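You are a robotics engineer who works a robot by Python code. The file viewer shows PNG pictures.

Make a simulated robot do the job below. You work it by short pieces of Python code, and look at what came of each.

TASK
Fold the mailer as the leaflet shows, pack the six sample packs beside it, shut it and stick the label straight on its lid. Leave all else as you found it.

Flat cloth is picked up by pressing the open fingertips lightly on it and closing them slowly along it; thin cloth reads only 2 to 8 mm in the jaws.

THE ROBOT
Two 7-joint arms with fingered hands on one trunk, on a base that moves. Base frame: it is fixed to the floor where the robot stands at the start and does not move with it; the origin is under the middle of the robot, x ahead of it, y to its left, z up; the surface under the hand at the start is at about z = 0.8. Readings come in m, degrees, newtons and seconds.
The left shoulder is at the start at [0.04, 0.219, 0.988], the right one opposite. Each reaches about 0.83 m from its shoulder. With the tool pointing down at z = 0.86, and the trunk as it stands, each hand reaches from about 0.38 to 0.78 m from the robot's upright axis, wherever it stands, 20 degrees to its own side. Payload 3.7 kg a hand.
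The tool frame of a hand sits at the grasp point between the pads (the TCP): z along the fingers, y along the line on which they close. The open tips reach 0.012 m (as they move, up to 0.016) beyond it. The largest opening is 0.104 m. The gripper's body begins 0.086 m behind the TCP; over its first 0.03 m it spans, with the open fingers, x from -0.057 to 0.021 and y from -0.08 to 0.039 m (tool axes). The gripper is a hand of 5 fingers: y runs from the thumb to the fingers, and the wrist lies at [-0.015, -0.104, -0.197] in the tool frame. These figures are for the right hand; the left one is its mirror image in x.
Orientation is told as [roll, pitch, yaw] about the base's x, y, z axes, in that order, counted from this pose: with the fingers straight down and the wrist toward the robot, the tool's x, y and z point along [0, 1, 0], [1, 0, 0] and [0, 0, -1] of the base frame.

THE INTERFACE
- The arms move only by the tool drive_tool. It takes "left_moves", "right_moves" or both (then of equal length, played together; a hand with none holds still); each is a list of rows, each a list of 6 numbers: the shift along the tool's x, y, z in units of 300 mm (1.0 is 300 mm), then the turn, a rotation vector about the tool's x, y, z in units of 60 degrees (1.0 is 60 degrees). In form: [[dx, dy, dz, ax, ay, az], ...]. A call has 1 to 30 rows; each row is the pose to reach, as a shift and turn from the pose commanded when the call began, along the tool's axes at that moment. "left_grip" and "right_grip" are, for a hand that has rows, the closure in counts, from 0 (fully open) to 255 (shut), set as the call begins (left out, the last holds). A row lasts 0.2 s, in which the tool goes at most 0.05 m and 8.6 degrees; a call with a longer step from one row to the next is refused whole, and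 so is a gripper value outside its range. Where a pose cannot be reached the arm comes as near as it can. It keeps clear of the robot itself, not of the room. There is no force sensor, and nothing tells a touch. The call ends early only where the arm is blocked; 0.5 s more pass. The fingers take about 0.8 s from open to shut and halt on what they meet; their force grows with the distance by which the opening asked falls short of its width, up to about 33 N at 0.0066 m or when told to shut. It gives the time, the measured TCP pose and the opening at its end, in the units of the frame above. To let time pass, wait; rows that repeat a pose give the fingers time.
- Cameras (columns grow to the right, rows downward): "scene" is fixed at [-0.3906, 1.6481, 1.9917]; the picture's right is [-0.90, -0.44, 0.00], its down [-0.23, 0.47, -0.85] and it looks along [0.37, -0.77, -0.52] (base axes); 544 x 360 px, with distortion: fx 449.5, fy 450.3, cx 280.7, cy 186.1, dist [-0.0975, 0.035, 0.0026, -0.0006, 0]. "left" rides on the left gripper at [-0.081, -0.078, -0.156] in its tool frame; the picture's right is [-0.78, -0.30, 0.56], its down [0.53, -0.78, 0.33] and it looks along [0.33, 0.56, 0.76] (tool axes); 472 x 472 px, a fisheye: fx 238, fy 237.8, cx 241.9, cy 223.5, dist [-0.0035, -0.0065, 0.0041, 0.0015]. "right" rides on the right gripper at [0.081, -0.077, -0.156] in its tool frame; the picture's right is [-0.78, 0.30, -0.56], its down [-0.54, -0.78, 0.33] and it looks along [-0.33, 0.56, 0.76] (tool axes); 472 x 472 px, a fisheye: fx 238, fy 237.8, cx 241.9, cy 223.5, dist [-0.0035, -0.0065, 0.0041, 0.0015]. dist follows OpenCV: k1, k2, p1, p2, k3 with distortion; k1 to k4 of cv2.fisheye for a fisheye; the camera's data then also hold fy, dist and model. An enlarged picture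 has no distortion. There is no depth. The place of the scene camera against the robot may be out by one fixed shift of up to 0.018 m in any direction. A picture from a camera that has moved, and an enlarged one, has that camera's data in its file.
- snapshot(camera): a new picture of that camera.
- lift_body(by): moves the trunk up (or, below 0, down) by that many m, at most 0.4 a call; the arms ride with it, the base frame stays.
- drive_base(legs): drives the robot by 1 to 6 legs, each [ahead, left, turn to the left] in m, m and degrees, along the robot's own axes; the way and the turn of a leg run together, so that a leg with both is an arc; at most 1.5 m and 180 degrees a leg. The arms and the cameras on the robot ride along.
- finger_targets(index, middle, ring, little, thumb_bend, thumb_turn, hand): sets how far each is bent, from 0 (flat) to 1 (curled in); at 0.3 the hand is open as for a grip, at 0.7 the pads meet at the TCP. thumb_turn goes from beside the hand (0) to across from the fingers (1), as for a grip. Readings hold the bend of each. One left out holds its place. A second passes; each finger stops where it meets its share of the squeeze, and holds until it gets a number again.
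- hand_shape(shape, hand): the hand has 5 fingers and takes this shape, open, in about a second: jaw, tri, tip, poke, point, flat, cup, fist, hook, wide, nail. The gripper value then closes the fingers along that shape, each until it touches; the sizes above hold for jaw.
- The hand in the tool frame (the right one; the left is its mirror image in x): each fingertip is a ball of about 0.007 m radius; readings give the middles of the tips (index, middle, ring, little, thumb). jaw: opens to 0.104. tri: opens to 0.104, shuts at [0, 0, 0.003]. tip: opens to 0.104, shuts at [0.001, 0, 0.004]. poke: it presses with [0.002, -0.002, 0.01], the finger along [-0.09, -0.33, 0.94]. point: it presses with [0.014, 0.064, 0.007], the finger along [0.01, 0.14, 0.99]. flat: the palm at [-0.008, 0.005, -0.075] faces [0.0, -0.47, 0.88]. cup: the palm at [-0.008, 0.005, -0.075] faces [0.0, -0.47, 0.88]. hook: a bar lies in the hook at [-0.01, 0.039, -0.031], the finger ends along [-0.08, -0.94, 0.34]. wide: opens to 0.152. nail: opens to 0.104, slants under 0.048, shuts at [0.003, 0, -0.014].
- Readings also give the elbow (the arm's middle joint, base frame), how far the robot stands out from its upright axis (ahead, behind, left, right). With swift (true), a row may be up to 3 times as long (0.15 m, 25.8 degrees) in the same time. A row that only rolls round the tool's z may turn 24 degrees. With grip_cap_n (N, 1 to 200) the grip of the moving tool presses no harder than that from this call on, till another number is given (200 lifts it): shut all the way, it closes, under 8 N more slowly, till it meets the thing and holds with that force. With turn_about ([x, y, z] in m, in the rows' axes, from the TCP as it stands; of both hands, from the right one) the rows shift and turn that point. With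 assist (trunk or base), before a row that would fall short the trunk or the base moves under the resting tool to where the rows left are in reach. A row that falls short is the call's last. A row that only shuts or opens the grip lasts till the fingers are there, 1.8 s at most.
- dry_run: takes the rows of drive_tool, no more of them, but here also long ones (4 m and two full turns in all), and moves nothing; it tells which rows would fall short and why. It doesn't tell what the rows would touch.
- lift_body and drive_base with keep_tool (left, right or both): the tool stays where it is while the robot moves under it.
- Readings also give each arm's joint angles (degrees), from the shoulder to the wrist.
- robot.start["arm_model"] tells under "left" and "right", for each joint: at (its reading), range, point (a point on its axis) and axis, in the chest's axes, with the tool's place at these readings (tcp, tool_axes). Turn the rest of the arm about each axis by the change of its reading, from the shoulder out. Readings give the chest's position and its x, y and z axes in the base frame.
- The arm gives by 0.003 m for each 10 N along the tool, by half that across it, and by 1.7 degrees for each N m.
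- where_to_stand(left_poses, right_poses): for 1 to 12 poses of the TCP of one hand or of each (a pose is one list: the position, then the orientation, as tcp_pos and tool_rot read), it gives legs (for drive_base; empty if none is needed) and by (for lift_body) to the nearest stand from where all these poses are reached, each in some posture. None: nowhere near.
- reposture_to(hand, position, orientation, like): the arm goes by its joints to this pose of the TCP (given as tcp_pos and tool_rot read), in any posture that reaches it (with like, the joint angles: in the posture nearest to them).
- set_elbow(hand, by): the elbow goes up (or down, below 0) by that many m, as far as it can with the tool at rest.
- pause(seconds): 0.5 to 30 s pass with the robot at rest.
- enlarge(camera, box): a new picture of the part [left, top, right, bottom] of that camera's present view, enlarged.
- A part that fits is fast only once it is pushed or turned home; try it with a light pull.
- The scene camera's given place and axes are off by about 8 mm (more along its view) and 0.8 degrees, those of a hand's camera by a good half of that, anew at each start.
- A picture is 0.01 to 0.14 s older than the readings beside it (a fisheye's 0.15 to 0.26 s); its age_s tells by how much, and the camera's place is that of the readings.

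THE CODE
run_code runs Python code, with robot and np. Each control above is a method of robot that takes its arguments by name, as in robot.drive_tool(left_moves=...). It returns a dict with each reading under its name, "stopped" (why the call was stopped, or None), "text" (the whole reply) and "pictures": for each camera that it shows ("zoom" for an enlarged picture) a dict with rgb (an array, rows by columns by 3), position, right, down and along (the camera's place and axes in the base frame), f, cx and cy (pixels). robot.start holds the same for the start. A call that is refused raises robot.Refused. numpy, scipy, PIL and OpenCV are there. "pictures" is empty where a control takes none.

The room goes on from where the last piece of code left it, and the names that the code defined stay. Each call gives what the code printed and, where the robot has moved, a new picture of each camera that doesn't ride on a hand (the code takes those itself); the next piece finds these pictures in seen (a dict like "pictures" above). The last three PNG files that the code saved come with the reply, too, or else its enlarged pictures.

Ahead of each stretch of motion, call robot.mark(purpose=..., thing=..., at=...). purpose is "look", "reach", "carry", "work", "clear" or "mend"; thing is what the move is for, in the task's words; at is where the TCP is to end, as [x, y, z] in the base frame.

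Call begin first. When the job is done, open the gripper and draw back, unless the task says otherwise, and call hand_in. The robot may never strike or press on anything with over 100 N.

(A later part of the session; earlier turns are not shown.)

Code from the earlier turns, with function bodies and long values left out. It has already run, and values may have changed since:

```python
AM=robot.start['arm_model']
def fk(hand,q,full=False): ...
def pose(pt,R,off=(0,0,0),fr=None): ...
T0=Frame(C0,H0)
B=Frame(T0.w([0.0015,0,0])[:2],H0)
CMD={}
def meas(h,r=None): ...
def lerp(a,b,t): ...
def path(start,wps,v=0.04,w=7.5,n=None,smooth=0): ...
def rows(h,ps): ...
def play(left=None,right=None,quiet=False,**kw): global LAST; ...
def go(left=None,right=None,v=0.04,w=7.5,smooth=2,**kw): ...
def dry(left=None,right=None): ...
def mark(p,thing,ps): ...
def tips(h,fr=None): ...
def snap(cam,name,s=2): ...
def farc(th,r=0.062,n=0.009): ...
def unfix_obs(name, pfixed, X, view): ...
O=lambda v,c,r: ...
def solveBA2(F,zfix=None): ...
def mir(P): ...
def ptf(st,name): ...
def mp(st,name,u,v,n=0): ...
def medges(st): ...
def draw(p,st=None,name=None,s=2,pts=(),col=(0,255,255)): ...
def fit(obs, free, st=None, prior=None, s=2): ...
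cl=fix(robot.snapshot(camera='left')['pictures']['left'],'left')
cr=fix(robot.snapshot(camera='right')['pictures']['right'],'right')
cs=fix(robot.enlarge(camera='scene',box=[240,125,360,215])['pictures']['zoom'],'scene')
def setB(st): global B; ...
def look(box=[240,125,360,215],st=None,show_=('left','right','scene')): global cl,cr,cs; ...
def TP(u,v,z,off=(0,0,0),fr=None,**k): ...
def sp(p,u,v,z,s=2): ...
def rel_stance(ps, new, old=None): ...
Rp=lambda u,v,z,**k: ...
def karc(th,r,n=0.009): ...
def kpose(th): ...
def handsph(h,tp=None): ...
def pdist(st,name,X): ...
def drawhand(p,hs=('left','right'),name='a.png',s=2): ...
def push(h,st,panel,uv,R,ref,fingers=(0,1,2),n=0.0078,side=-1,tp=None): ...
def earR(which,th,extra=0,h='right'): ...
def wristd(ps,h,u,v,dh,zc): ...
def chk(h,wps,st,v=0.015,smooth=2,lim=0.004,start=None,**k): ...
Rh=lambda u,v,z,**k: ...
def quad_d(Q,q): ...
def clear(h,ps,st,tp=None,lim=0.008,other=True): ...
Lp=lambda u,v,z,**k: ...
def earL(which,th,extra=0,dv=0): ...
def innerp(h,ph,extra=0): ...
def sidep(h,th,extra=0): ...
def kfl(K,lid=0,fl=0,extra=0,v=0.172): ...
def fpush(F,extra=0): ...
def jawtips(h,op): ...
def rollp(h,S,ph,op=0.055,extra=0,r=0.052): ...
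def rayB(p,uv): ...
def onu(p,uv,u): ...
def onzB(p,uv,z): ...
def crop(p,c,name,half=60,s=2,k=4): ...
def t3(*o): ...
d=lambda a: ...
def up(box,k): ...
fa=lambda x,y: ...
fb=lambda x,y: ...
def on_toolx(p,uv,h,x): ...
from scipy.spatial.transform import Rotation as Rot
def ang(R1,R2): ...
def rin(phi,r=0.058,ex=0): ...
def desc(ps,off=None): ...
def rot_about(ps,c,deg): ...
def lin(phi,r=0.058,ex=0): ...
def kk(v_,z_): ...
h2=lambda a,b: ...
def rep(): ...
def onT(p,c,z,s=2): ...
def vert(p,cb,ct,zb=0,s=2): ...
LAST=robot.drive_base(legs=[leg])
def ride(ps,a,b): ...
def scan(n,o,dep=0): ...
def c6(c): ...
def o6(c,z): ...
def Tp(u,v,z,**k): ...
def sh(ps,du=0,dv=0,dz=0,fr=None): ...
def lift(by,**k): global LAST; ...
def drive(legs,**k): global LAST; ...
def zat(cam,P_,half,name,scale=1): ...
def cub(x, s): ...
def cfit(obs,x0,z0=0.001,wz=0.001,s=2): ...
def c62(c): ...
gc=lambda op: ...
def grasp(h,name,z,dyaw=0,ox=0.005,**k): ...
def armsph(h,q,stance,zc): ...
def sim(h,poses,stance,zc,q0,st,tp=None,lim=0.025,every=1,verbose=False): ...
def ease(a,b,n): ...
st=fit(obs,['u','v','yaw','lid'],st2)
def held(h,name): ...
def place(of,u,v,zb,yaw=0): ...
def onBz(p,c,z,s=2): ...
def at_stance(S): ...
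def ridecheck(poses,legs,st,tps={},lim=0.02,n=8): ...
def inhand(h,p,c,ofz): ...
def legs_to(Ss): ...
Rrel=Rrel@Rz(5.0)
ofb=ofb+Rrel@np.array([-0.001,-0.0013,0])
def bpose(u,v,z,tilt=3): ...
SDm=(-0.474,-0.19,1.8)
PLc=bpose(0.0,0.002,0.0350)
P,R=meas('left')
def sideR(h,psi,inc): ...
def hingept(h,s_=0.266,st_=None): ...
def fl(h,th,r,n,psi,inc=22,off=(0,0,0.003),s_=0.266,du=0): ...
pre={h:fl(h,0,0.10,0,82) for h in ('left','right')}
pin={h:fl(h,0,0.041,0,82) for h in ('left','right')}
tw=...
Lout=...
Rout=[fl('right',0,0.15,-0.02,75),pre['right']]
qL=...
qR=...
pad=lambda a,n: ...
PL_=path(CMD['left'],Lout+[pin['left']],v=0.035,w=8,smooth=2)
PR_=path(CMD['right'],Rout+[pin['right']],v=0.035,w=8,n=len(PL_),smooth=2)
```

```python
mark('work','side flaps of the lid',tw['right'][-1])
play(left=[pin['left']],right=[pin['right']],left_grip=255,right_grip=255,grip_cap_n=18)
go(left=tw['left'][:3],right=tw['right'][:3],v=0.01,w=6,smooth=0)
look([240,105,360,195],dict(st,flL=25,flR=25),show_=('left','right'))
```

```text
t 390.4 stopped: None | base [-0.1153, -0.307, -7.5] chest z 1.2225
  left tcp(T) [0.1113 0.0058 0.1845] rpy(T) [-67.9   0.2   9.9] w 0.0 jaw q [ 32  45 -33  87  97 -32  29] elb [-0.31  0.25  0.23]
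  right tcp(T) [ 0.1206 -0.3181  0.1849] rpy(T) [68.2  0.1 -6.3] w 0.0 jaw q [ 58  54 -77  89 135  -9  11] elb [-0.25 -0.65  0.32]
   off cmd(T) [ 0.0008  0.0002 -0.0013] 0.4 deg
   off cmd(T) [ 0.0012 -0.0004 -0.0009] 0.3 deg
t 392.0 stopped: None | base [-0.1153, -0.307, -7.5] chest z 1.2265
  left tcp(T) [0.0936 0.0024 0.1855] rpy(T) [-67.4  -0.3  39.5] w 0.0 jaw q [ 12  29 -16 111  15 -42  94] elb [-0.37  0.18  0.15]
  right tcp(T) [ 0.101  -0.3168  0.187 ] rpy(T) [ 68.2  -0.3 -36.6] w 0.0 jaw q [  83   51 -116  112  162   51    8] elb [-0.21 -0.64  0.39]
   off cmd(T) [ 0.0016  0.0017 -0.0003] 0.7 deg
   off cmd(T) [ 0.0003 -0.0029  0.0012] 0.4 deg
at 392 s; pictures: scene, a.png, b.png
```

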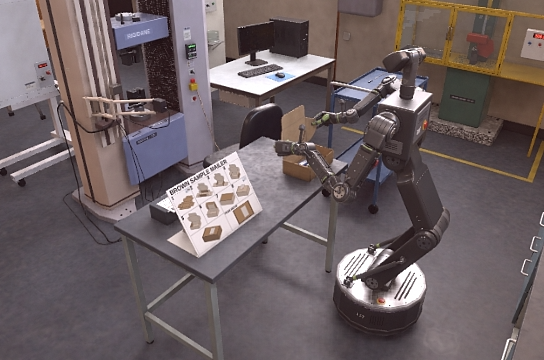

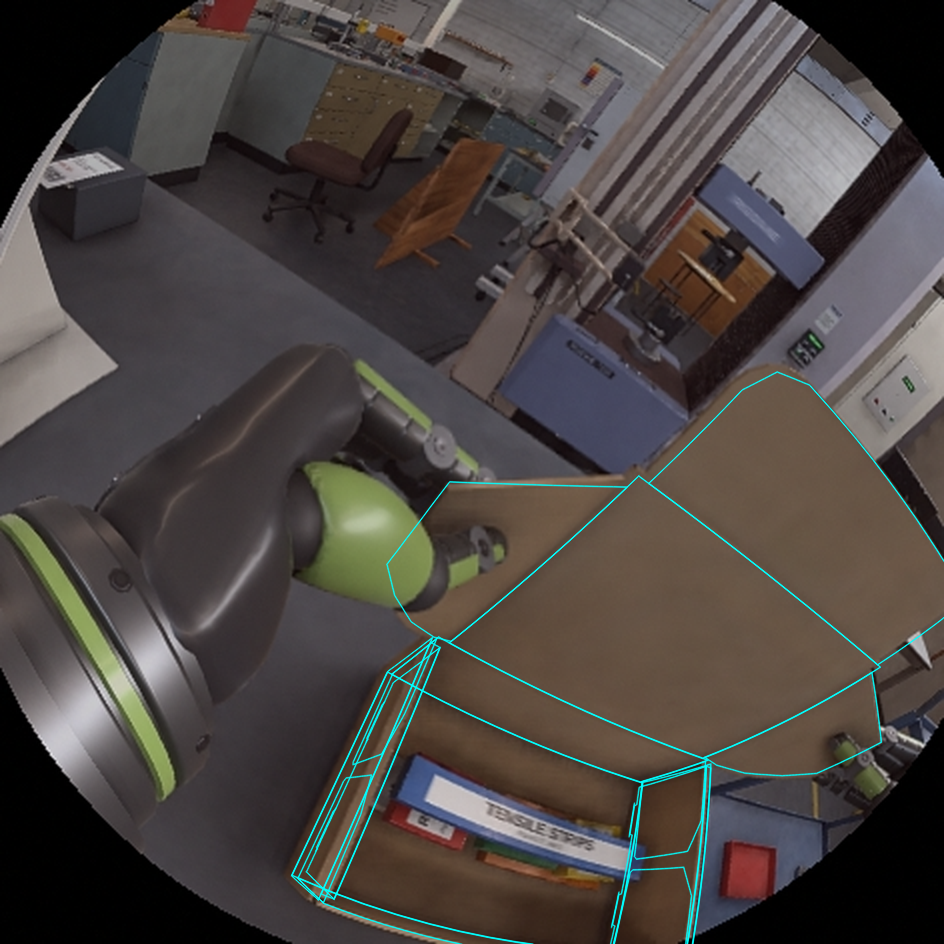

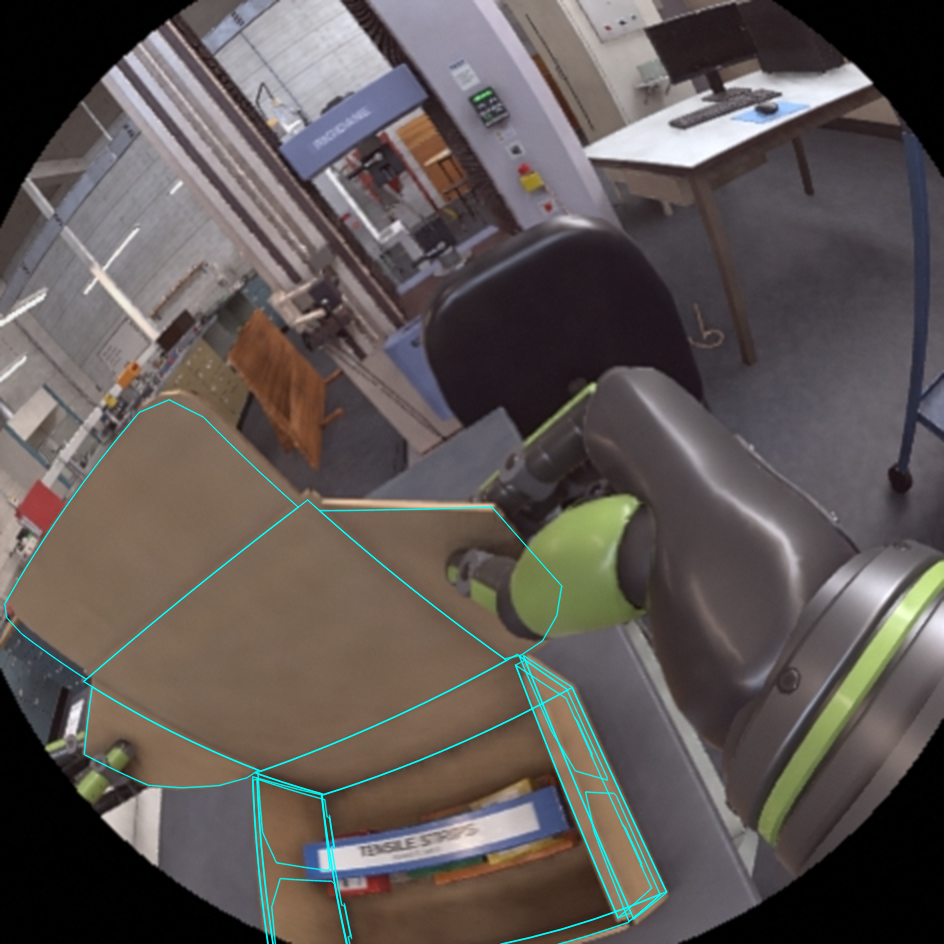

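```python
r=robot.dry_run(left_moves=rows('left',tw['left'][3:]),right_moves=rows('right',tw['right'][3:])); print(r['text'])
if 'every row is in reach' in r['text']:
    go(left=tw['left'][3:],right=tw['right'][3:],v=0.01,w=6,smooth=0)
    look([240,105,360,195],dict(st,flL=74,flR=74),show_=('left','right'))
```

```text
right hand would fall short: row 1, 2, 3 (row 1: joint 5 at its end (1 is at the shoulder); short by 0.009 m and 8.0 degrees; another posture of the arm reaches the last pose; with assist the robot looks for a place from which the rows are in reach)
left fingertips at the last pose, as now bent (base frame): [[0.456, -0.237, 0.998], [0.447, -0.233, 0.978], [0.439, -0.23, 0.963], [0.424, -0.223, 0.954], [0.447, -0.247, 0.989]]
right fingertips at the last pose, as now bent (base frame): [[0.418, -0.494, 0.992], [0.411, -0.495, 0.976], [0.402, -0.496, 0.962], [0.384, -0.497, 0.953], [0.413, -0.482, 0.987]]
at 392 s; pictures: scene
```

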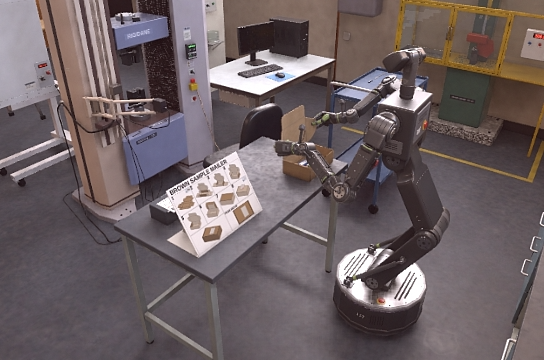

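```python
def ik_free(hand,P,R,q0,q3=None,it=80):
    q=np.array(q0,float); idx=[0,1,3,4,5,6]
    if q3 is not None: q[2]=q3
    for k in range(it):
        p,r,pts,axs=fk(hand,q,True); e=np.r_[P-p,0.3*Rot.from_matrix(R@r.T).as_rotvec()]
        J=np.vstack([np.cross(axs,p-pts).T,0.3*axs.T])[:,idx]; dq=np.linalg.solve(J.T@J+1e-5*np.eye(6),J.T@e); n=np.abs(dq).max()
        q[idx]+=np.degrees(dq*min(1,0.2/n if n>0 else 1))
    p,r,pts,axs=fk(hand,q,True); return q,np.linalg.norm(P-p),pts
def chestT(ps,r=None):
    r=r or LAST; o=np.array(r['chest position']); Rc=np.array(r['chest axes']).T; return Rc.T@(ps[0]-o),Rc.T@ps[1],o,Rc
for th,ps,inc in ((25,52,22),(74,15,22),(74,15,40),(74,15,5)):
    P,R,o,Rc=chestT(fl('right',th,0.041,0,ps,inc)); print(th,ps,inc)
    for q3 in (-145,-130,-116,-100,-80,-60,-40):
        q,e,pts=ik_free('right',P,R,LAST['right_joint angles'],q3); print('   ',q.round(),round(e,4),T0.l(o+Rc@pts[3]).round(2))
print(AM['right']['range'])
```

```text
25 52 22
    [ 102.   39. -145.  112.  160.   57.   32.] 0.0 [-0.17 -0.59  0.46]
    [  92.   47. -130.  112.  161.   53.   19.] 0.0 [-0.19 -0.62  0.42]
    [  82.   51. -116.  112.  162.   50.    8.] 0.0 [-0.21 -0.63  0.39]
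    [  69.   54. -100.  112.  164.   48.   -3.] 0.0 [-0.23 -0.64  0.35]
    [ 54.  54. -80. 112. 167.  45. -16.] 0.0 [-0.25 -0.64  0.31]
    [ 38.  50. -60. 112. 172.  43. -32.] 0.0 [-0.28 -0.63  0.26]
    [ 24.  42. -40. 112. 178.  42. -52.] 0.0 [-0.31 -0.6   0.21]
74 15 22
    [ 104.    4. -145.  111.  214.   94.   49.] 0.0 [-0.11 -0.41  0.49]
    [  93.   16. -130.  111.  201.  103.   33.] 0.0 [-0.11 -0.47  0.43]
    [  81.   23. -116.  111.  189.  106.   19.] 0.0 [-0.13 -0.51  0.37]
    [  68.   28. -100.  111.  176.  107.    4.] 0.0 [-0.15 -0.53  0.31]
    [ 50.  28. -80. 111. 161. 104. -13.] 0.0 [-0.2  -0.53  0.24]
    [ 33.  22. -60. 111. 147.  96. -29.] 0.0 [-0.25 -0.5   0.18]
    [ 17.   9. -40. 111. 134.  82. -45.] 0.0 [-0.32 -0.44  0.13]
74 15 40
    [ 115.    2. -145.  110.  233.   78.   33.] 0.0 [-0.13 -0.4   0.54]
    [ 103.   15. -130.  110.  223.   91.   21.] 0.0 [-0.12 -0.46  0.48]
    [  92.   22. -116.  110.  213.  100.    9.] 0.0 [-0.12 -0.5   0.43]
    [  78.   26. -100.  110.  201.  106.   -4.] 0.0 [-0.14 -0.52  0.36]
    [ 61.  26. -80. 110. 185. 110. -21.] 0.0 [-0.16 -0.52  0.28]
    [ 43.  20. -60. 110. 167. 109. -40.] 0.0 [-0.21 -0.49  0.21]
    [ 27.   7. -40. 110. 148. 100. -61.] 0.0 [-0.27 -0.43  0.15]
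74 15 5
    [  93.    5. -145.  105.  199.  109.   58.] 0.0 [-0.11 -0.41  0.43]
    [  82.   16. -130.  105.  182.  112.   40.] 0.0 [-0.12 -0.47  0.37]
    [  72.   23. -116.  105.  167.  110.   26.] 0.0 [-0.14 -0.5   0.32]
    [  59.   27. -100.  105.  154.  106.   13.] 0.0 [-0.17 -0.52  0.27]
    [ 42.  27. -80. 105. 140.  97.  -0.] 0.0 [-0.22 -0.52  0.21]
    [ 26.  21. -60. 105. 128.  85. -12.] 0.0 [-0.28 -0.5   0.16]
    [ 11.   9. -40. 105. 117.  68. -23.] 0.0 [-0.35 -0.44  0.12]
[[-66.0, 170.0], [-23.0, 147.0], [-147.0, 147.0], [2.0, 144.0], [-164.0, 164.0], [-115.0, 115.0], [-172.0, 172.0]]
at 392 s; pictures: none, as the robot has not moved
```

```python
for inc_ in (10,5,0,-5):
    twR=[fl('right',th,0.041,0,ps,i_) for th,ps,i_ in ((30,49,(22+inc_)/2),(40,41,inc_),(55,29,inc_),(66,21,inc_),(74,15,inc_))]
    r=robot.dry_run(right_moves=rows('right',twR)); print(inc_,r['text'][:250])
```

```text
10 every row is in reach
right fingertips at the last pose, as now bent (base frame): [[0.417, -0.495, 0.993], [0.414, -0.495, 0.976], [0.408, -0.496, 0.96], [0.391, -0.496, 0.947], [0.413, -0.482, 0.987]]
5 every row is in reach
right fingertips at the last pose, as now bent (base frame): [[0.416, -0.495, 0.993], [0.415, -0.495, 0.976], [0.41, -0.495, 0.959], [0.395, -0.495, 0.946], [0.413, -0.482, 0.987]]
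0 every row is in reach
right fingertips at the last pose, as now bent (base frame): [[0.416, -0.495, 0.993], [0.416, -0.495, 0.976], [0.413, -0.495, 0.959], [0.398, -0.495, 0.944], [0.413, -0.482, 0.987]]
-5 every row is in reach
right fingertips at the last pose, as now bent (base frame): [[0.415, -0.495, 0.993], [0.416, -0.495, 0.976], [0.415, -0.495, 0.959], [0.402, -0.494, 0.943], [0.413, -0.482, 0.987]]
at 392 s; pictures: scene
```

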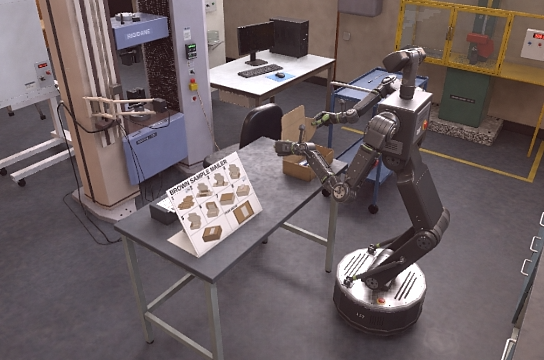

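```python
seq=((30,49,14),(40,41,7),(55,29,6),(66,21,6),(74,15,6))
twR=[fl('right',th,0.041,0,ps,i_) for th,ps,i_ in seq]; twL=[fl('left',th,0.041,0,ps,22) for th,ps,i_ in seq]
PR_=[];PL_=[];a,b=CMD['right'],CMD['left']
for p,q in zip(twR,twL):
    n=len(path(a,[p],v=0.01,w=6)); PR_+=path(a,[p],v=1,w=99,n=n); PL_+=path(b,[q],v=1,w=99,n=n); a,b=p,q
play(left=PL_,right=PR_)
look([240,105,360,195],dict(st,flL=74,flR=74),show_=('left','right'))
```

```text
t 394.6 stopped: None | base [-0.1153, -0.307, -7.5] chest z 1.2238
  left tcp(T) [ 0.0706 -0.0263  0.1878] rpy(T) [-68.   -0.5  76.8] w 0.0 jaw q [  9   0 -25 114 -49 -70 121] elb [-0.37  0.02  0.11]
  right tcp(T) [ 0.0744 -0.2895  0.1863] rpy(T) [ 83.8  -0.3 -73.3] w 0.0 jaw q [ 57  28 -97 107 153 106   9] elb [-0.18 -0.53  0.26]
   off cmd(T) [0.001  0.0009 0.002 ] 0.6 deg
   off cmd(T) [-0.0022 -0.0023  0.0013] 0.4 deg
at 395 s; pictures: scene, a.png, b.png
```

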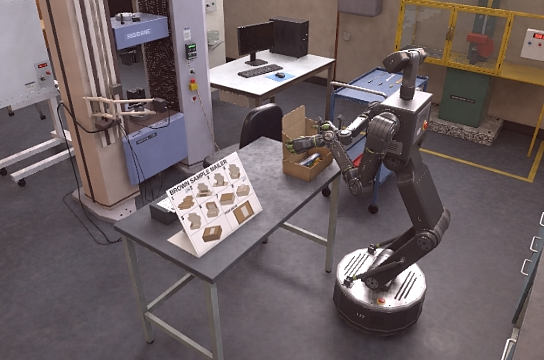

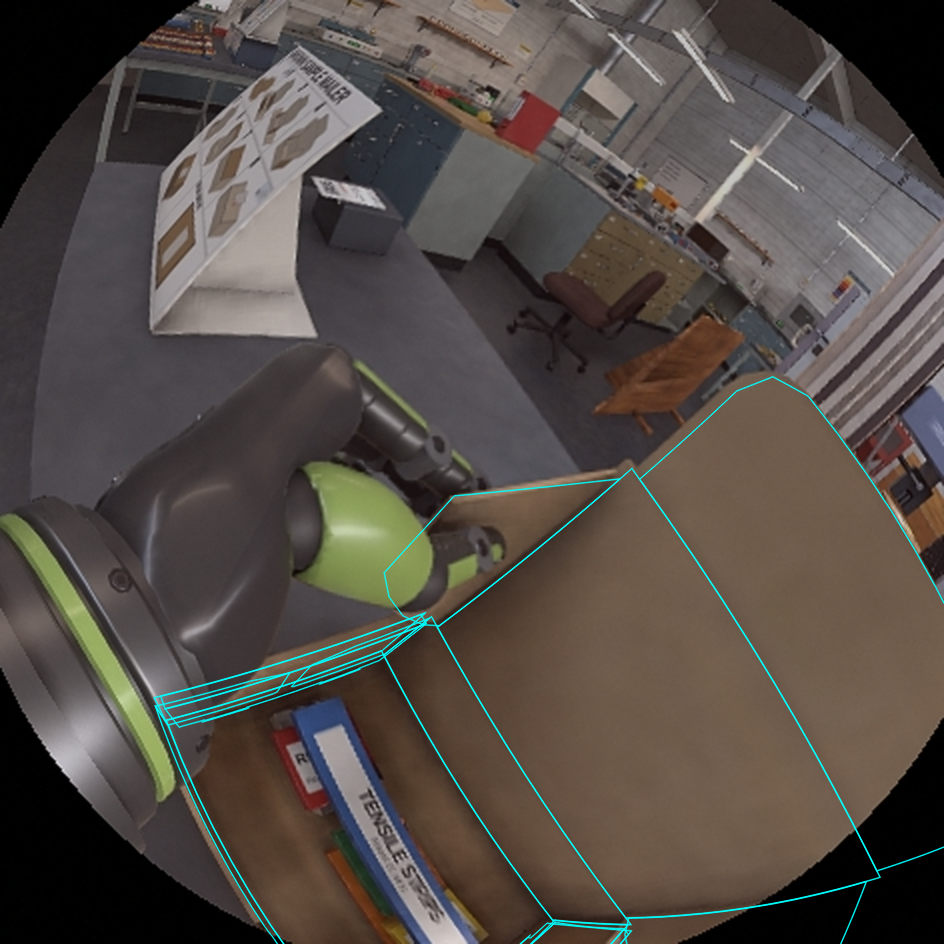

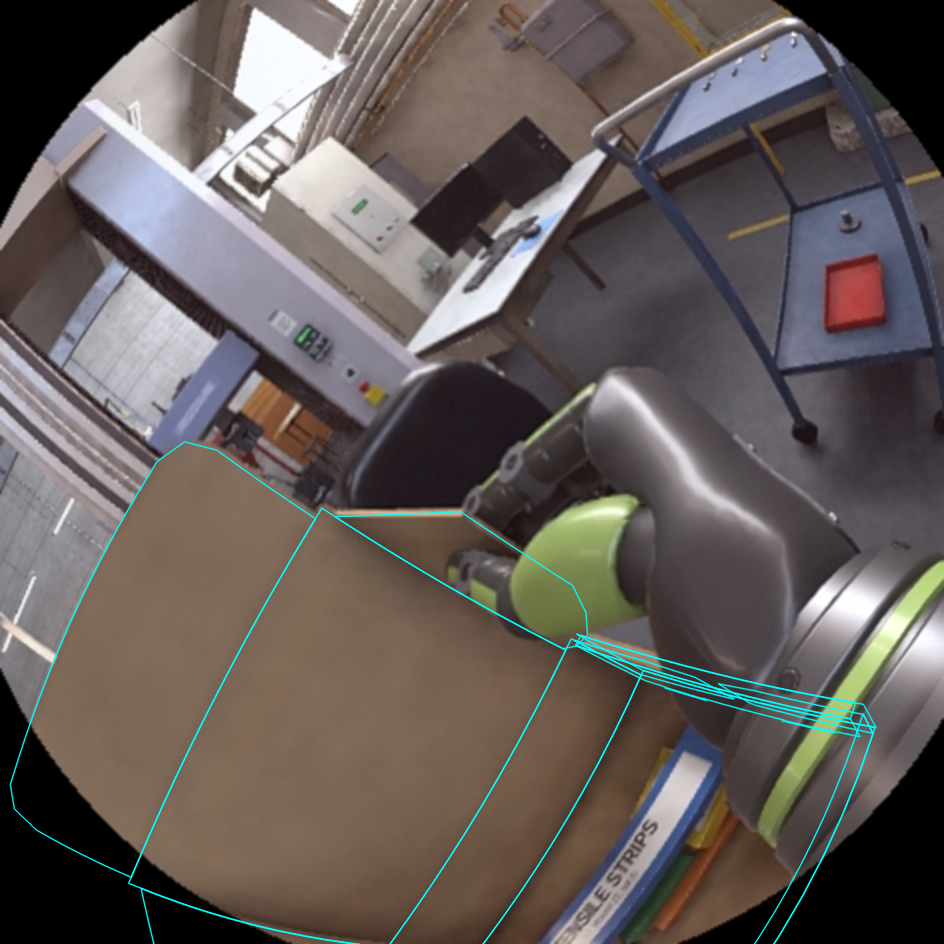

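```python
OP=0.032; TH2=(0,-(OP/2+0.0075),0.003)
def fk2(h,du,dv,psi=98,inc=15,s_=0.262):
    sg=-1 if h=='right' else 1; H=hingept(h,s_); return pose(H+[du,sg*dv,0],sideR(h,psi,inc),TH2,B)
W={}
for h,i0 in (('left',22),('right',6)):
    W[h]=[fl(h,50,0.046,-0.011,20,i0),fl(h,50,0.088,-0.009,40,i0),fl(h,50,0.096,0.022,70,(i0+15)/2,off=TH2),fk2(h,-0.036,0.070)]
st50=dict(st,flL=50,flR=50)
for h in W:
    print(h); chk(h,W[h][1:],st50,start=W[h][0],tp=jawtips(h,OP),lim=0.003,other=False,smooth=1)
sl={h:[fk2(h,-0.036,0.02),fk2(h,-0.036,-0.024)] for h in W}
dry(left=W['left']+sl['left'],right=W['right']+sl['right'])
for h in W: print(h,clear(h,sl[h][-1],dict(st,flL=135,flR=135),tp=jawtips(h,OP),other=False))
```

```text
left
right
every row is in reach
left fingertips at the last pose, as now bent (base frame): [[0.473, -0.281, 0.99], [0.476, -0.275, 0.973], [0.475, -0.268, 0.957], [0.48, -0.253, 0.947], [0.462, -0.275, 0.984]]
right fingertips at the last pose, as now bent (base frame): [[0.448, -0.455, 0.989], [0.448, -0.46, 0.973], [0.448, -0.467, 0.957], [0.448, -0.484, 0.946], [0.436, -0.457, 0.983]]
left ['lid~f0 2', 'flL~th 1']
right ['lid~f0 2', 'flR~th 1']
at 395 s; pictures: scene
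```

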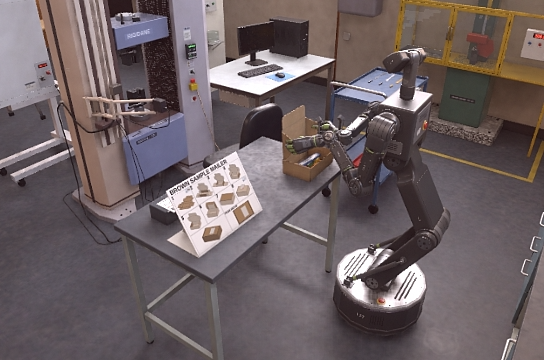

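```python
mark('reach','side flaps of the lid',W['right'][-1])
play(left=[CMD['left']],right=[CMD['right']],left_grip=gc(OP),right_grip=gc(OP),grip_cap_n=200,quiet=True)
go(left=W['left'],right=W['right'],v=0.02,w=8,smooth=1)
look([240,105,360,195],st50)
for h in W: print(h,tips(h).round(4))
```

```text
t 400.1 stopped: None | base [-0.1153, -0.307, -7.5] chest z 1.2264
  left tcp(T) [0.098  0.0299 0.1797] rpy(T) [-74.8  -0.2  -6.4] w 0.0337 jaw q [  78   50 -112   65   21   46  138] elb [-0.24  0.27  0.37]
  right tcp(T) [ 0.1075 -0.3454  0.1815] rpy(T) [75.4  0.1  9.5] w 0.032 jaw q [  85   47 -126   69   37   44  128] elb [-0.2  -0.62  0.39]
   off cmd(T) [ 0.0005 -0.0013 -0.0017] 0.3 deg
   off cmd(T) [-0.0004 -0.0015  0.0001] 0.4 deg
left [[0.1021 0.1778 0.1847]
 [0.103  0.1822 0.1678]
 [0.1049 0.1905 0.1531]
 [0.1099 0.2069 0.1416]
 [0.0563 0.1871 0.1784]]
right [[ 0.102  -0.181   0.1856]
 [ 0.1034 -0.1847  0.1697]
 [ 0.1039 -0.1928  0.1538]
 [ 0.1091 -0.2075  0.144 ]
 [ 0.0562 -0.1882  0.1809]]
at 400 s; pictures: scene, a.png, b.png, c.png
```

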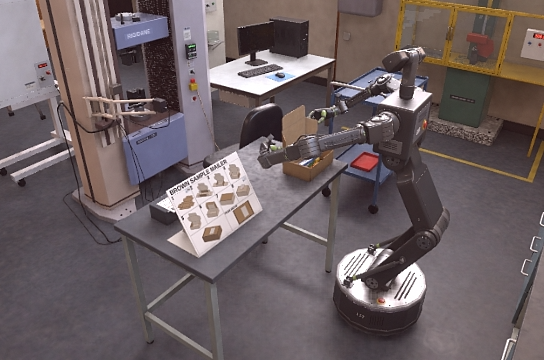

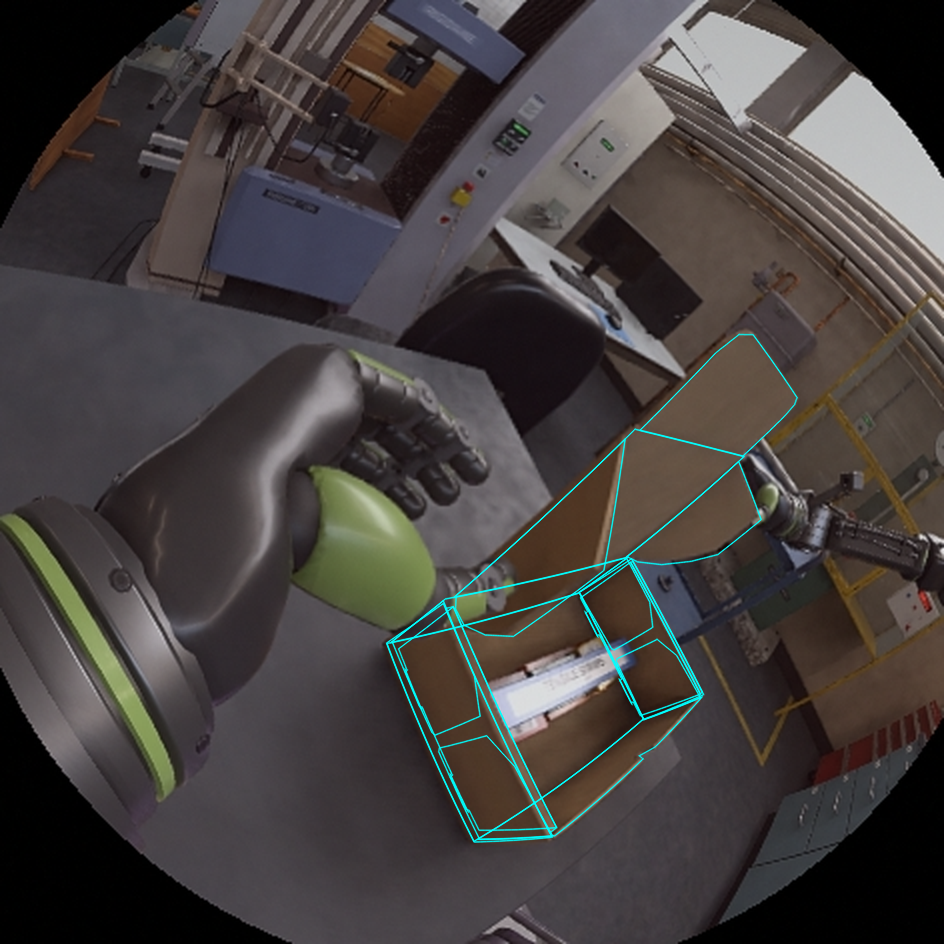

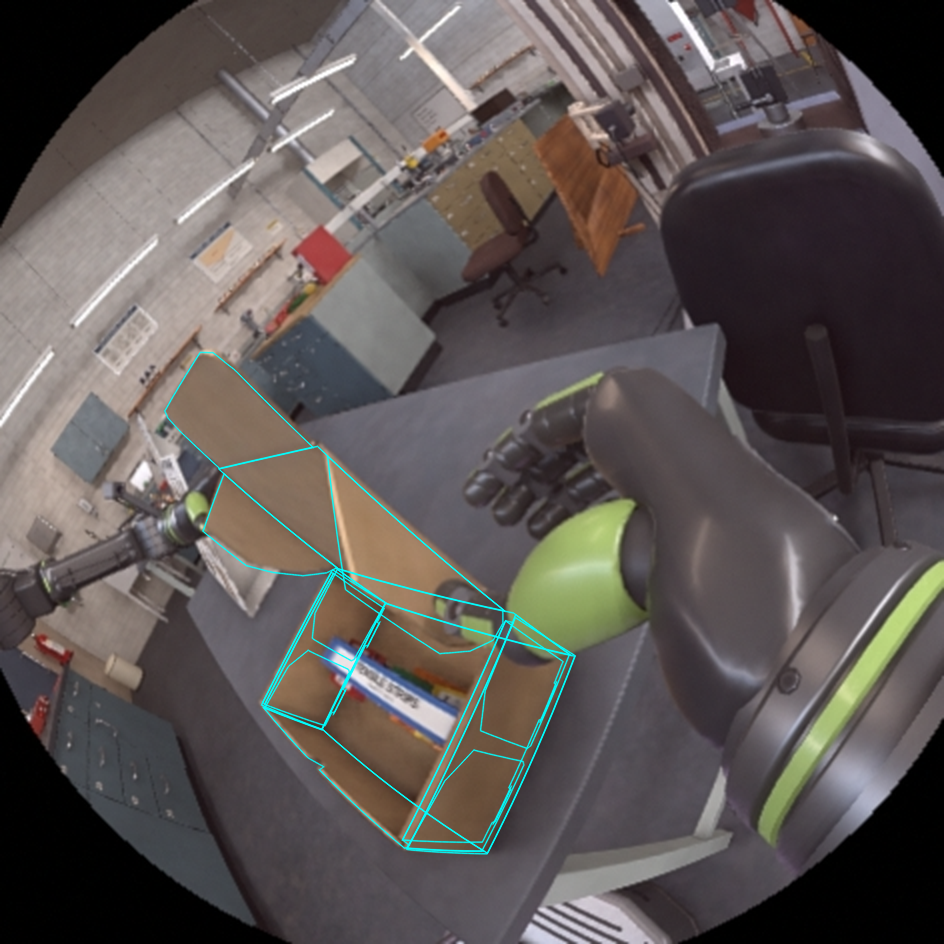

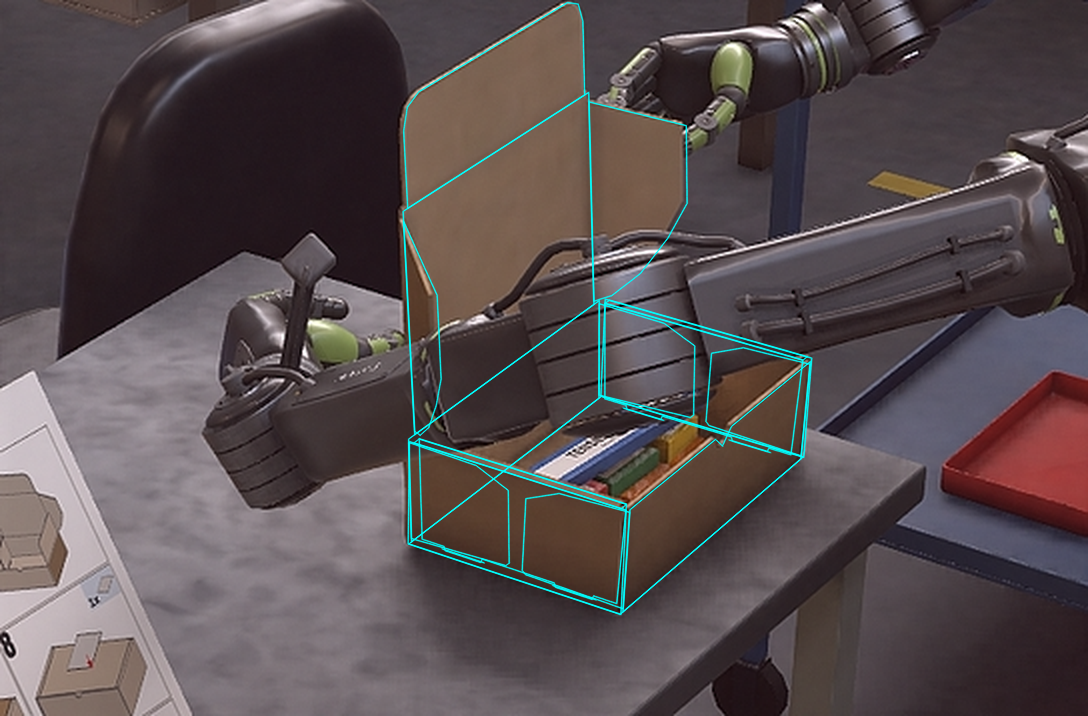

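```python
sl={h:[fk2(h,-0.034,0.048),fk2(h,-0.034,0.0),fk2(h,-0.034,-0.021)] for h in W}
mark('work','side flaps of the lid',sl['right'][-1])
PL_=path(CMD['left'],sl['left'][:1],n=1)+path(sl['left'][0],sl['left'][1:],n=8); PR_=path(CMD['right'],sl['right'][:1],n=1)+path(sl['right'][0],sl['right'][1:],n=8)
play(left=PL_,right=PR_)
look([240,105,360,195],dict(st,flL=130,flR=130))
for h in W: print(h,tips(h).round(4))
```

```text
t 402.4 stopped: None | base [-0.1153, -0.307, -7.5] chest z 1.2264
  left tcp(T) [ 0.1035 -0.0598  0.1817] rpy(T) [-74.9   0.   -6.5] w 0.0308 jaw q [  77   45 -108   73   23   33  135] elb [-0.22  0.25  0.36]
  right tcp(T) [ 0.1066 -0.2547  0.1814] rpy(T) [75.  -0.1  9.7] w 0.0325 jaw q [  82   41 -119   75   41   32  123] elb [-0.17 -0.59  0.38]
   off cmd(T) [ 0.0014 -0.      0.0003] 0.1 deg
   off cmd(T) [-0.0008 -0.0018 -0.    ] 0.2 deg
left [[0.1051 0.088  0.1866]
 [0.106  0.0924 0.1697]
 [0.1078 0.1006 0.155 ]
 [0.1128 0.1169 0.1435]
 [0.0598 0.097  0.1802]]
right [[ 0.1036 -0.0901  0.1856]
 [ 0.1051 -0.094   0.1697]
 [ 0.1056 -0.1022  0.1539]
 [ 0.1109 -0.1169  0.1441]
 [ 0.0578 -0.0975  0.1807]]
at 402 s; pictures: scene, a.png, b.png, c.png
```

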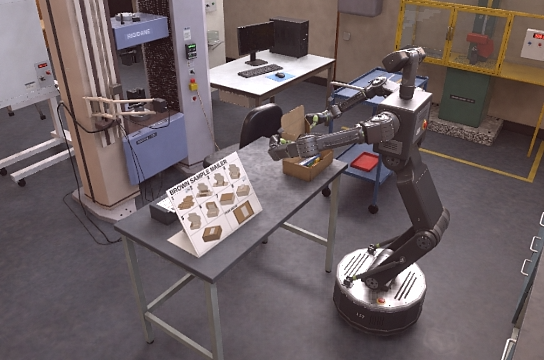

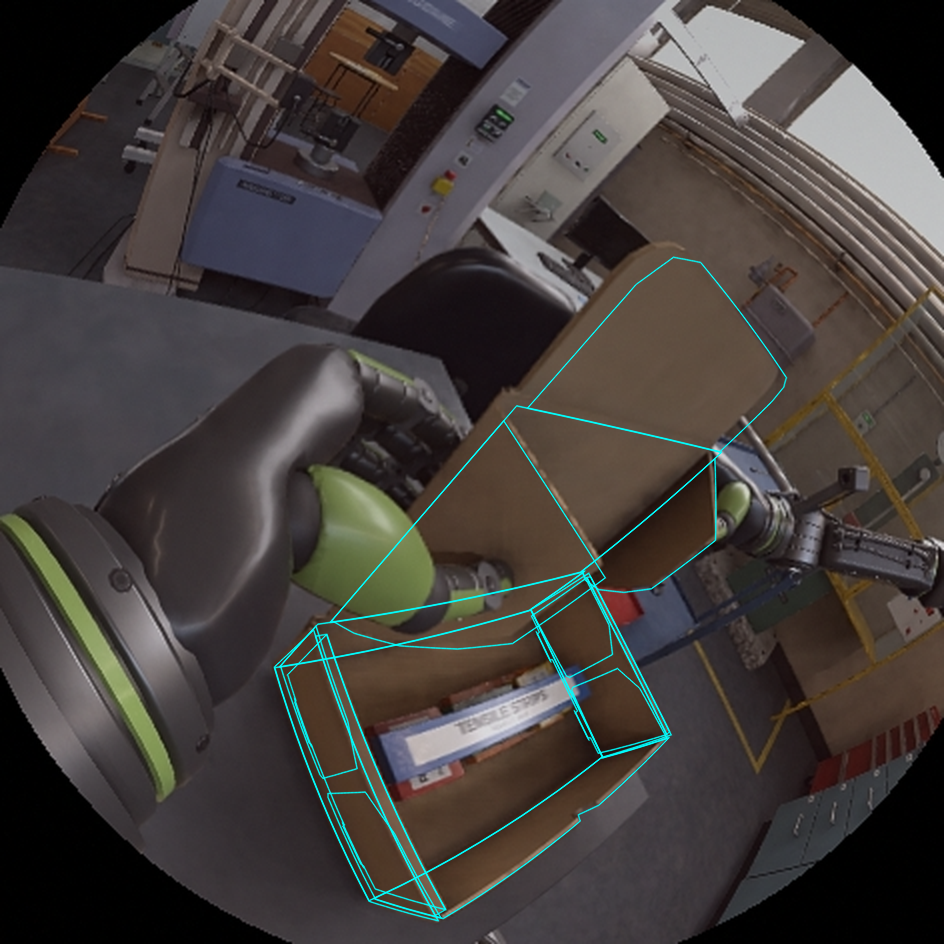

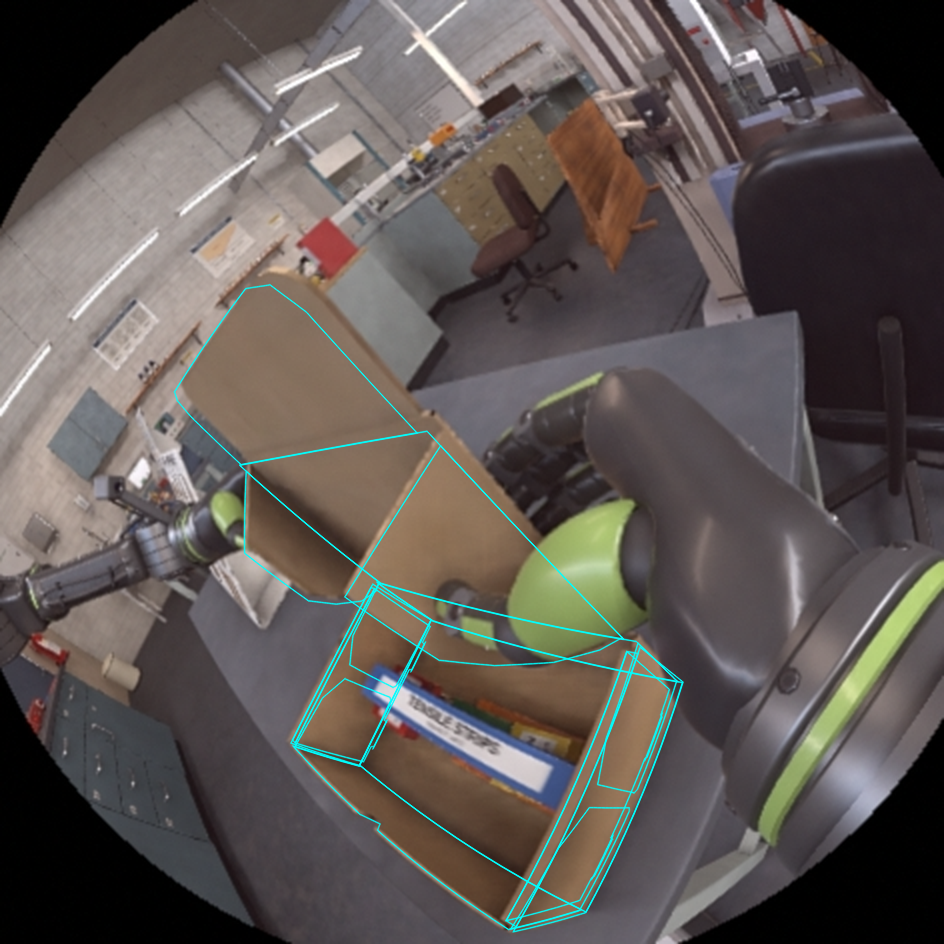

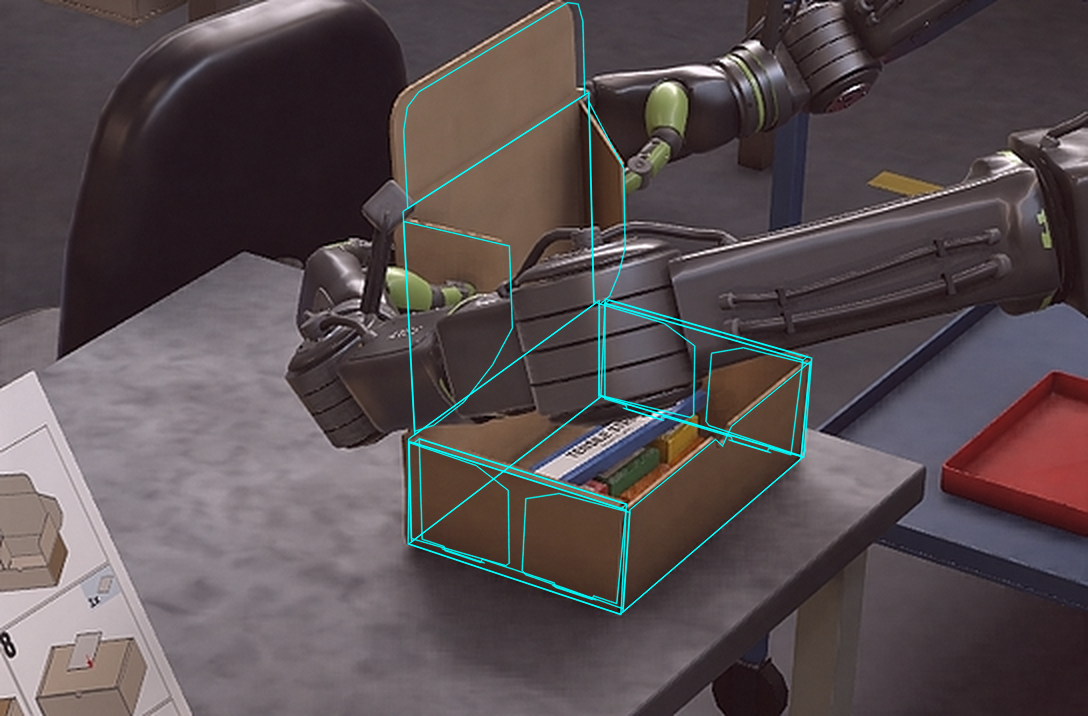

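```python
obs=[(cl,(601,572),'flL',0.288,0.186),(cl,(509,390),'lid',0.319,0.118),(cl,(716,541),'flR',0.288,-0.186),(cr,(349,591),'flR',0.288,-0.186),(cr,(428,413),'lid',0.319,-0.118),(cr,(246,550),'flL',0.288,0.186),(cs,(508,243),'flL',0.288,0.186),(cs,(623,163),'flR',0.288,-0.186),(cs,(395,205),'lid',0.319,0.118)]
stx=fit(obs,['lid','flL','flR'],dict(st,flL=130,flR=130))
print(hingept('left',0.262,stx))
for h in W:
    t=tips(h)[4]; H=hingept(h,0.262,stx); du=H[0]-t[0]; dv=0.118-abs(t[1])
    print(h,90+np.degrees(np.arctan2(dv,du)+np.arcsin(0.008/np.hypot(du,dv))))
```

```text
{'lid': '-3.2+-0.2', 'flL': '128.2+-1.0', 'flR': '126.7+-0.7'}
res mm [0.6 1.8 3.  1.2 3.1 1.9 2.4 0.8 3.2]
[0.0956 0.118  0.1804]
left 131.53942110523639
right 129.086117948773
at 402 s; pictures: none, as the robot has not moved
```

```python
e={'left':fk2('left',-0.034,-0.0315),'right':fk2('right',-0.034,-0.034)}
play(left=path(CMD['left'],[e['left']],n=2),right=path(CMD['right'],[e['right']],n=2))
o={h:[fk2(h,-0.034,0.01),fk2(h,-0.034,0.05)] for h in W}
mark('clear','side flaps of the lid',o['right'][-1])
play(left=path(e['left'],o['left'],n=6),right=path(e['right'],o['right'],n=6))
look([240,105,360,195],dict(st,flL=90,flR=90))
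```

```text
t 403.3 stopped: None | base [-0.1153, -0.3071, -7.5] chest z 1.2264
  left tcp(T) [ 0.1033 -0.0704  0.1803] rpy(T) [-74.9   0.   -6.5] w 0.0318 jaw q [  76   44 -107   74   24   31  134] elb [-0.21  0.24  0.36]
  right tcp(T) [ 0.1074 -0.2413  0.1797] rpy(T) [74.9 -0.1  9.7] w 0.0339 jaw q [  82   40 -117   76   42   30  122] elb [-0.17 -0.59  0.38]
   off cmd(T) [ 0.001  -0.0001 -0.0011] 0.1 deg
   off cmd(T) [ 0.0004 -0.0014 -0.0017] 0.2 deg
t 405.8 stopped: None | base [-0.1153, -0.307, -7.5] chest z 1.2244
  left tcp(T) [0.0998 0.0106 0.1826] rpy(T) [-74.9   0.1  -6.2] w 0.0325 jaw q [  79   49 -113   67   23   44  137] elb [-0.23  0.26  0.37]
  right tcp(T) [ 0.1071 -0.3243  0.1811] rpy(T) [75.  -0.1  9.7] w 0.0305 jaw q [  85   46 -124   71   38   41  127] elb [-0.19 -0.61  0.39]
   off cmd(T) [-0.0003 -0.0006  0.0012] 0.3 deg
   off cmd(T) [-0.0023 -0.0005 -0.0003] 0.2 deg
at 406 s; pictures: scene, a.png, b.png, c.png
```

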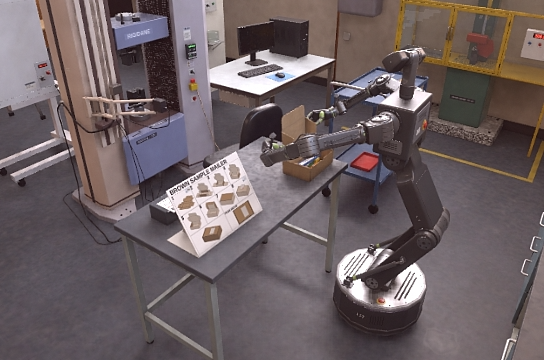

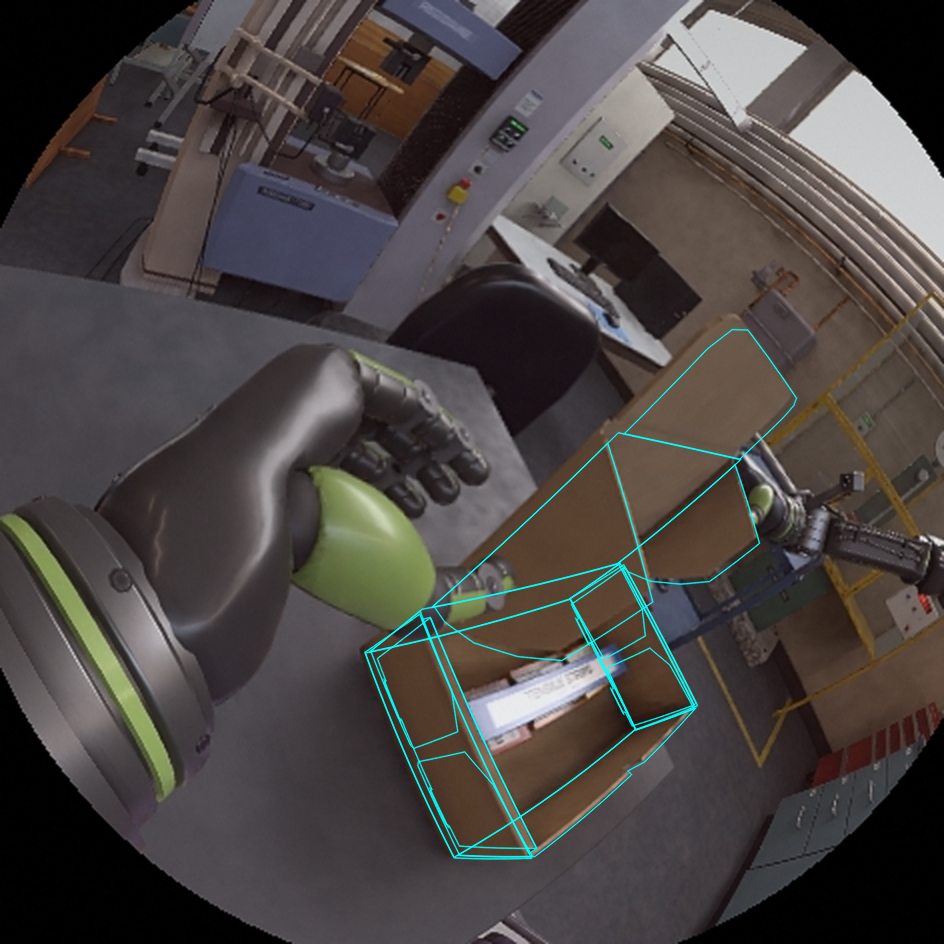

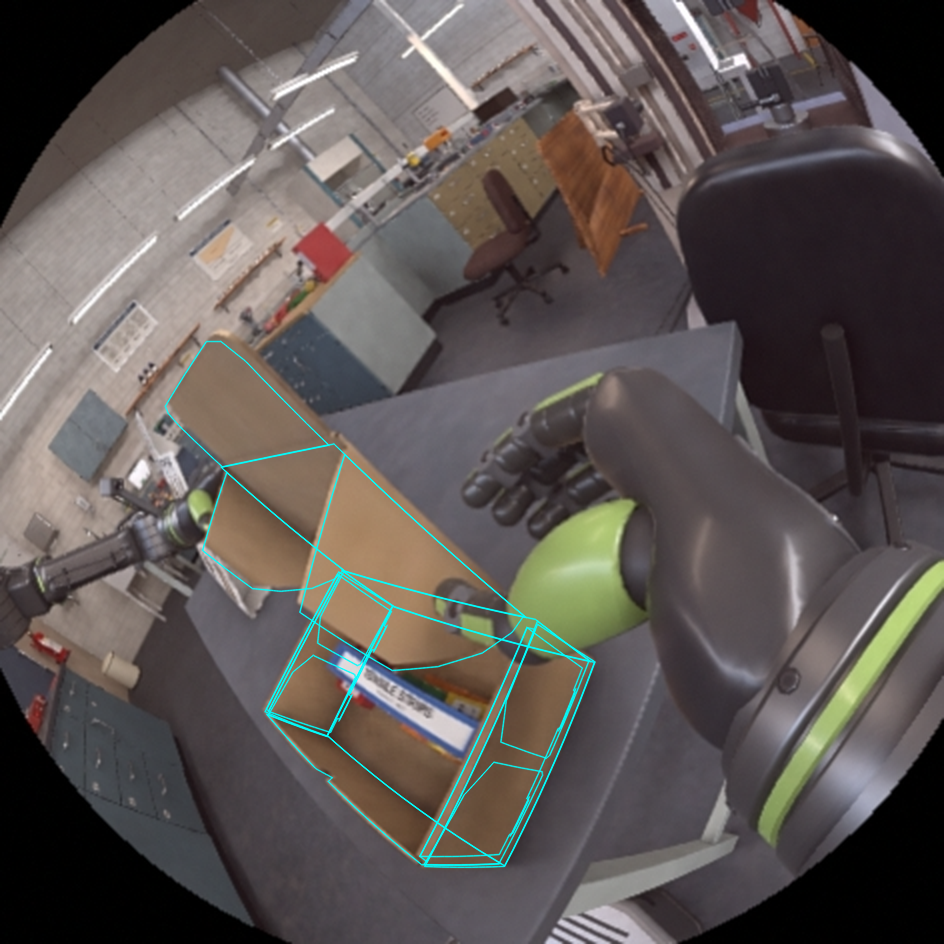

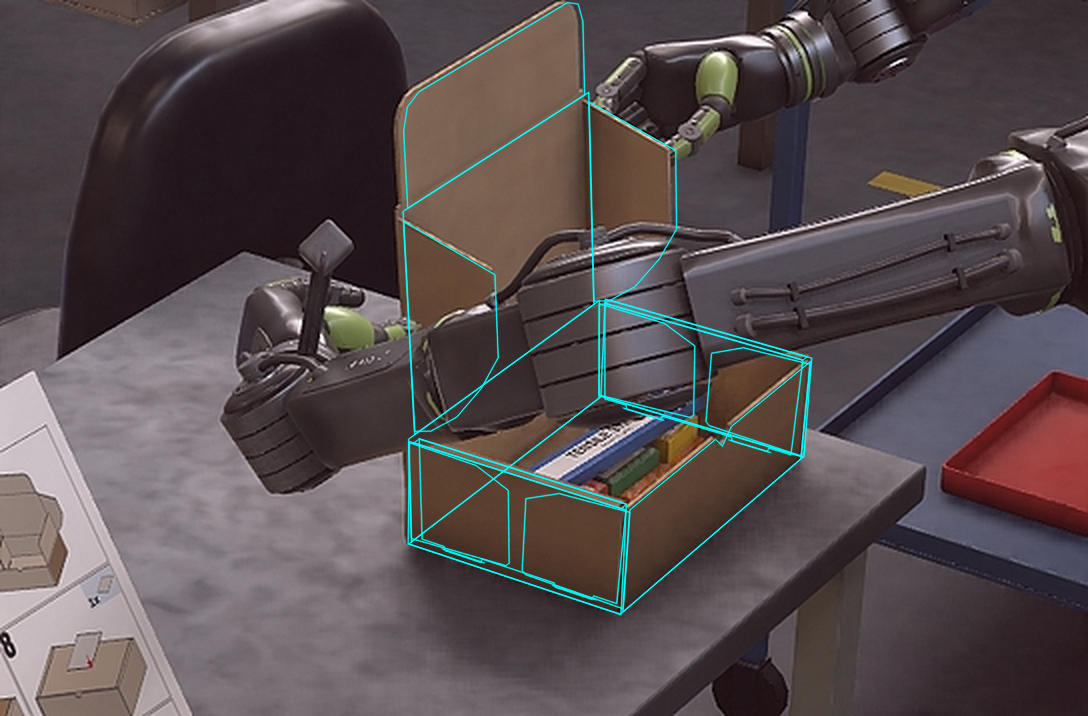

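```python
obs=[(cl,(653,591),'flL',0.288,0.186),(cl,(609,422),'lid',0.319,0.118),(cl,(758,540),'flR',0.288,-0.186),(cr,(300,600),'flR',0.288,-0.186),(cr,(336,433),'lid',0.319,-0.118),(cr,(205,548),'flL',0.288,0.186),(cs,(493,270),'flL',0.288,0.186),(cs,(672,149),'flR',0.288,-0.186),(cs,(398,208),'lid',0.319,0.118),
(cl,(532,857),'SL',-0.0825,0.207),(cl,(697,707),'SR',-0.0825,-0.207),(cr,(424,863),'SR',-0.0825,-0.207),(cr,(266,714),'SL',-0.0825,0.207),(cs,(628,510),'SL',-0.0825,0.207),(cs,(811,358),'SR',-0.0825,-0.207),(cs,(405,437),'SL',0.0825,0.207)]
st=fit(obs,['u','v','yaw','lid','flL','flR'],dict(st,flL=90,flR=90)); setB(st)
z1=zat('left',B.w([0.03,0.118,0.20]),45,'z1.png',2); z2=zat('right',B.w([0.03,-0.118,0.20]),45,'z2.png',2)
draw(z1,st,'z1.png'); draw(z2,st,'z2.png');
```

```text
{'u': '0.0226+-0.0004', 'v': '-0.1586+-0.0005', 'yaw': '1.6+-0.1', 'lid': '-3.0+-0.2', 'flL': '93.1+-1.2', 'flR': '90.9+-1.2'}
res mm [0.6 2.3 1.  1.4 2.1 1.9 0.7 1.6 1.2 0.7 2.1 1.7 3.1 1.7 0.3 3.6]
4.05 times; it has an f, cx and cy of its own (472, 472, 3)
3.85 times; it has an f, cx and cy of its own (472, 472, 3)
at 406 s; pictures: z1.png, z2.png
```

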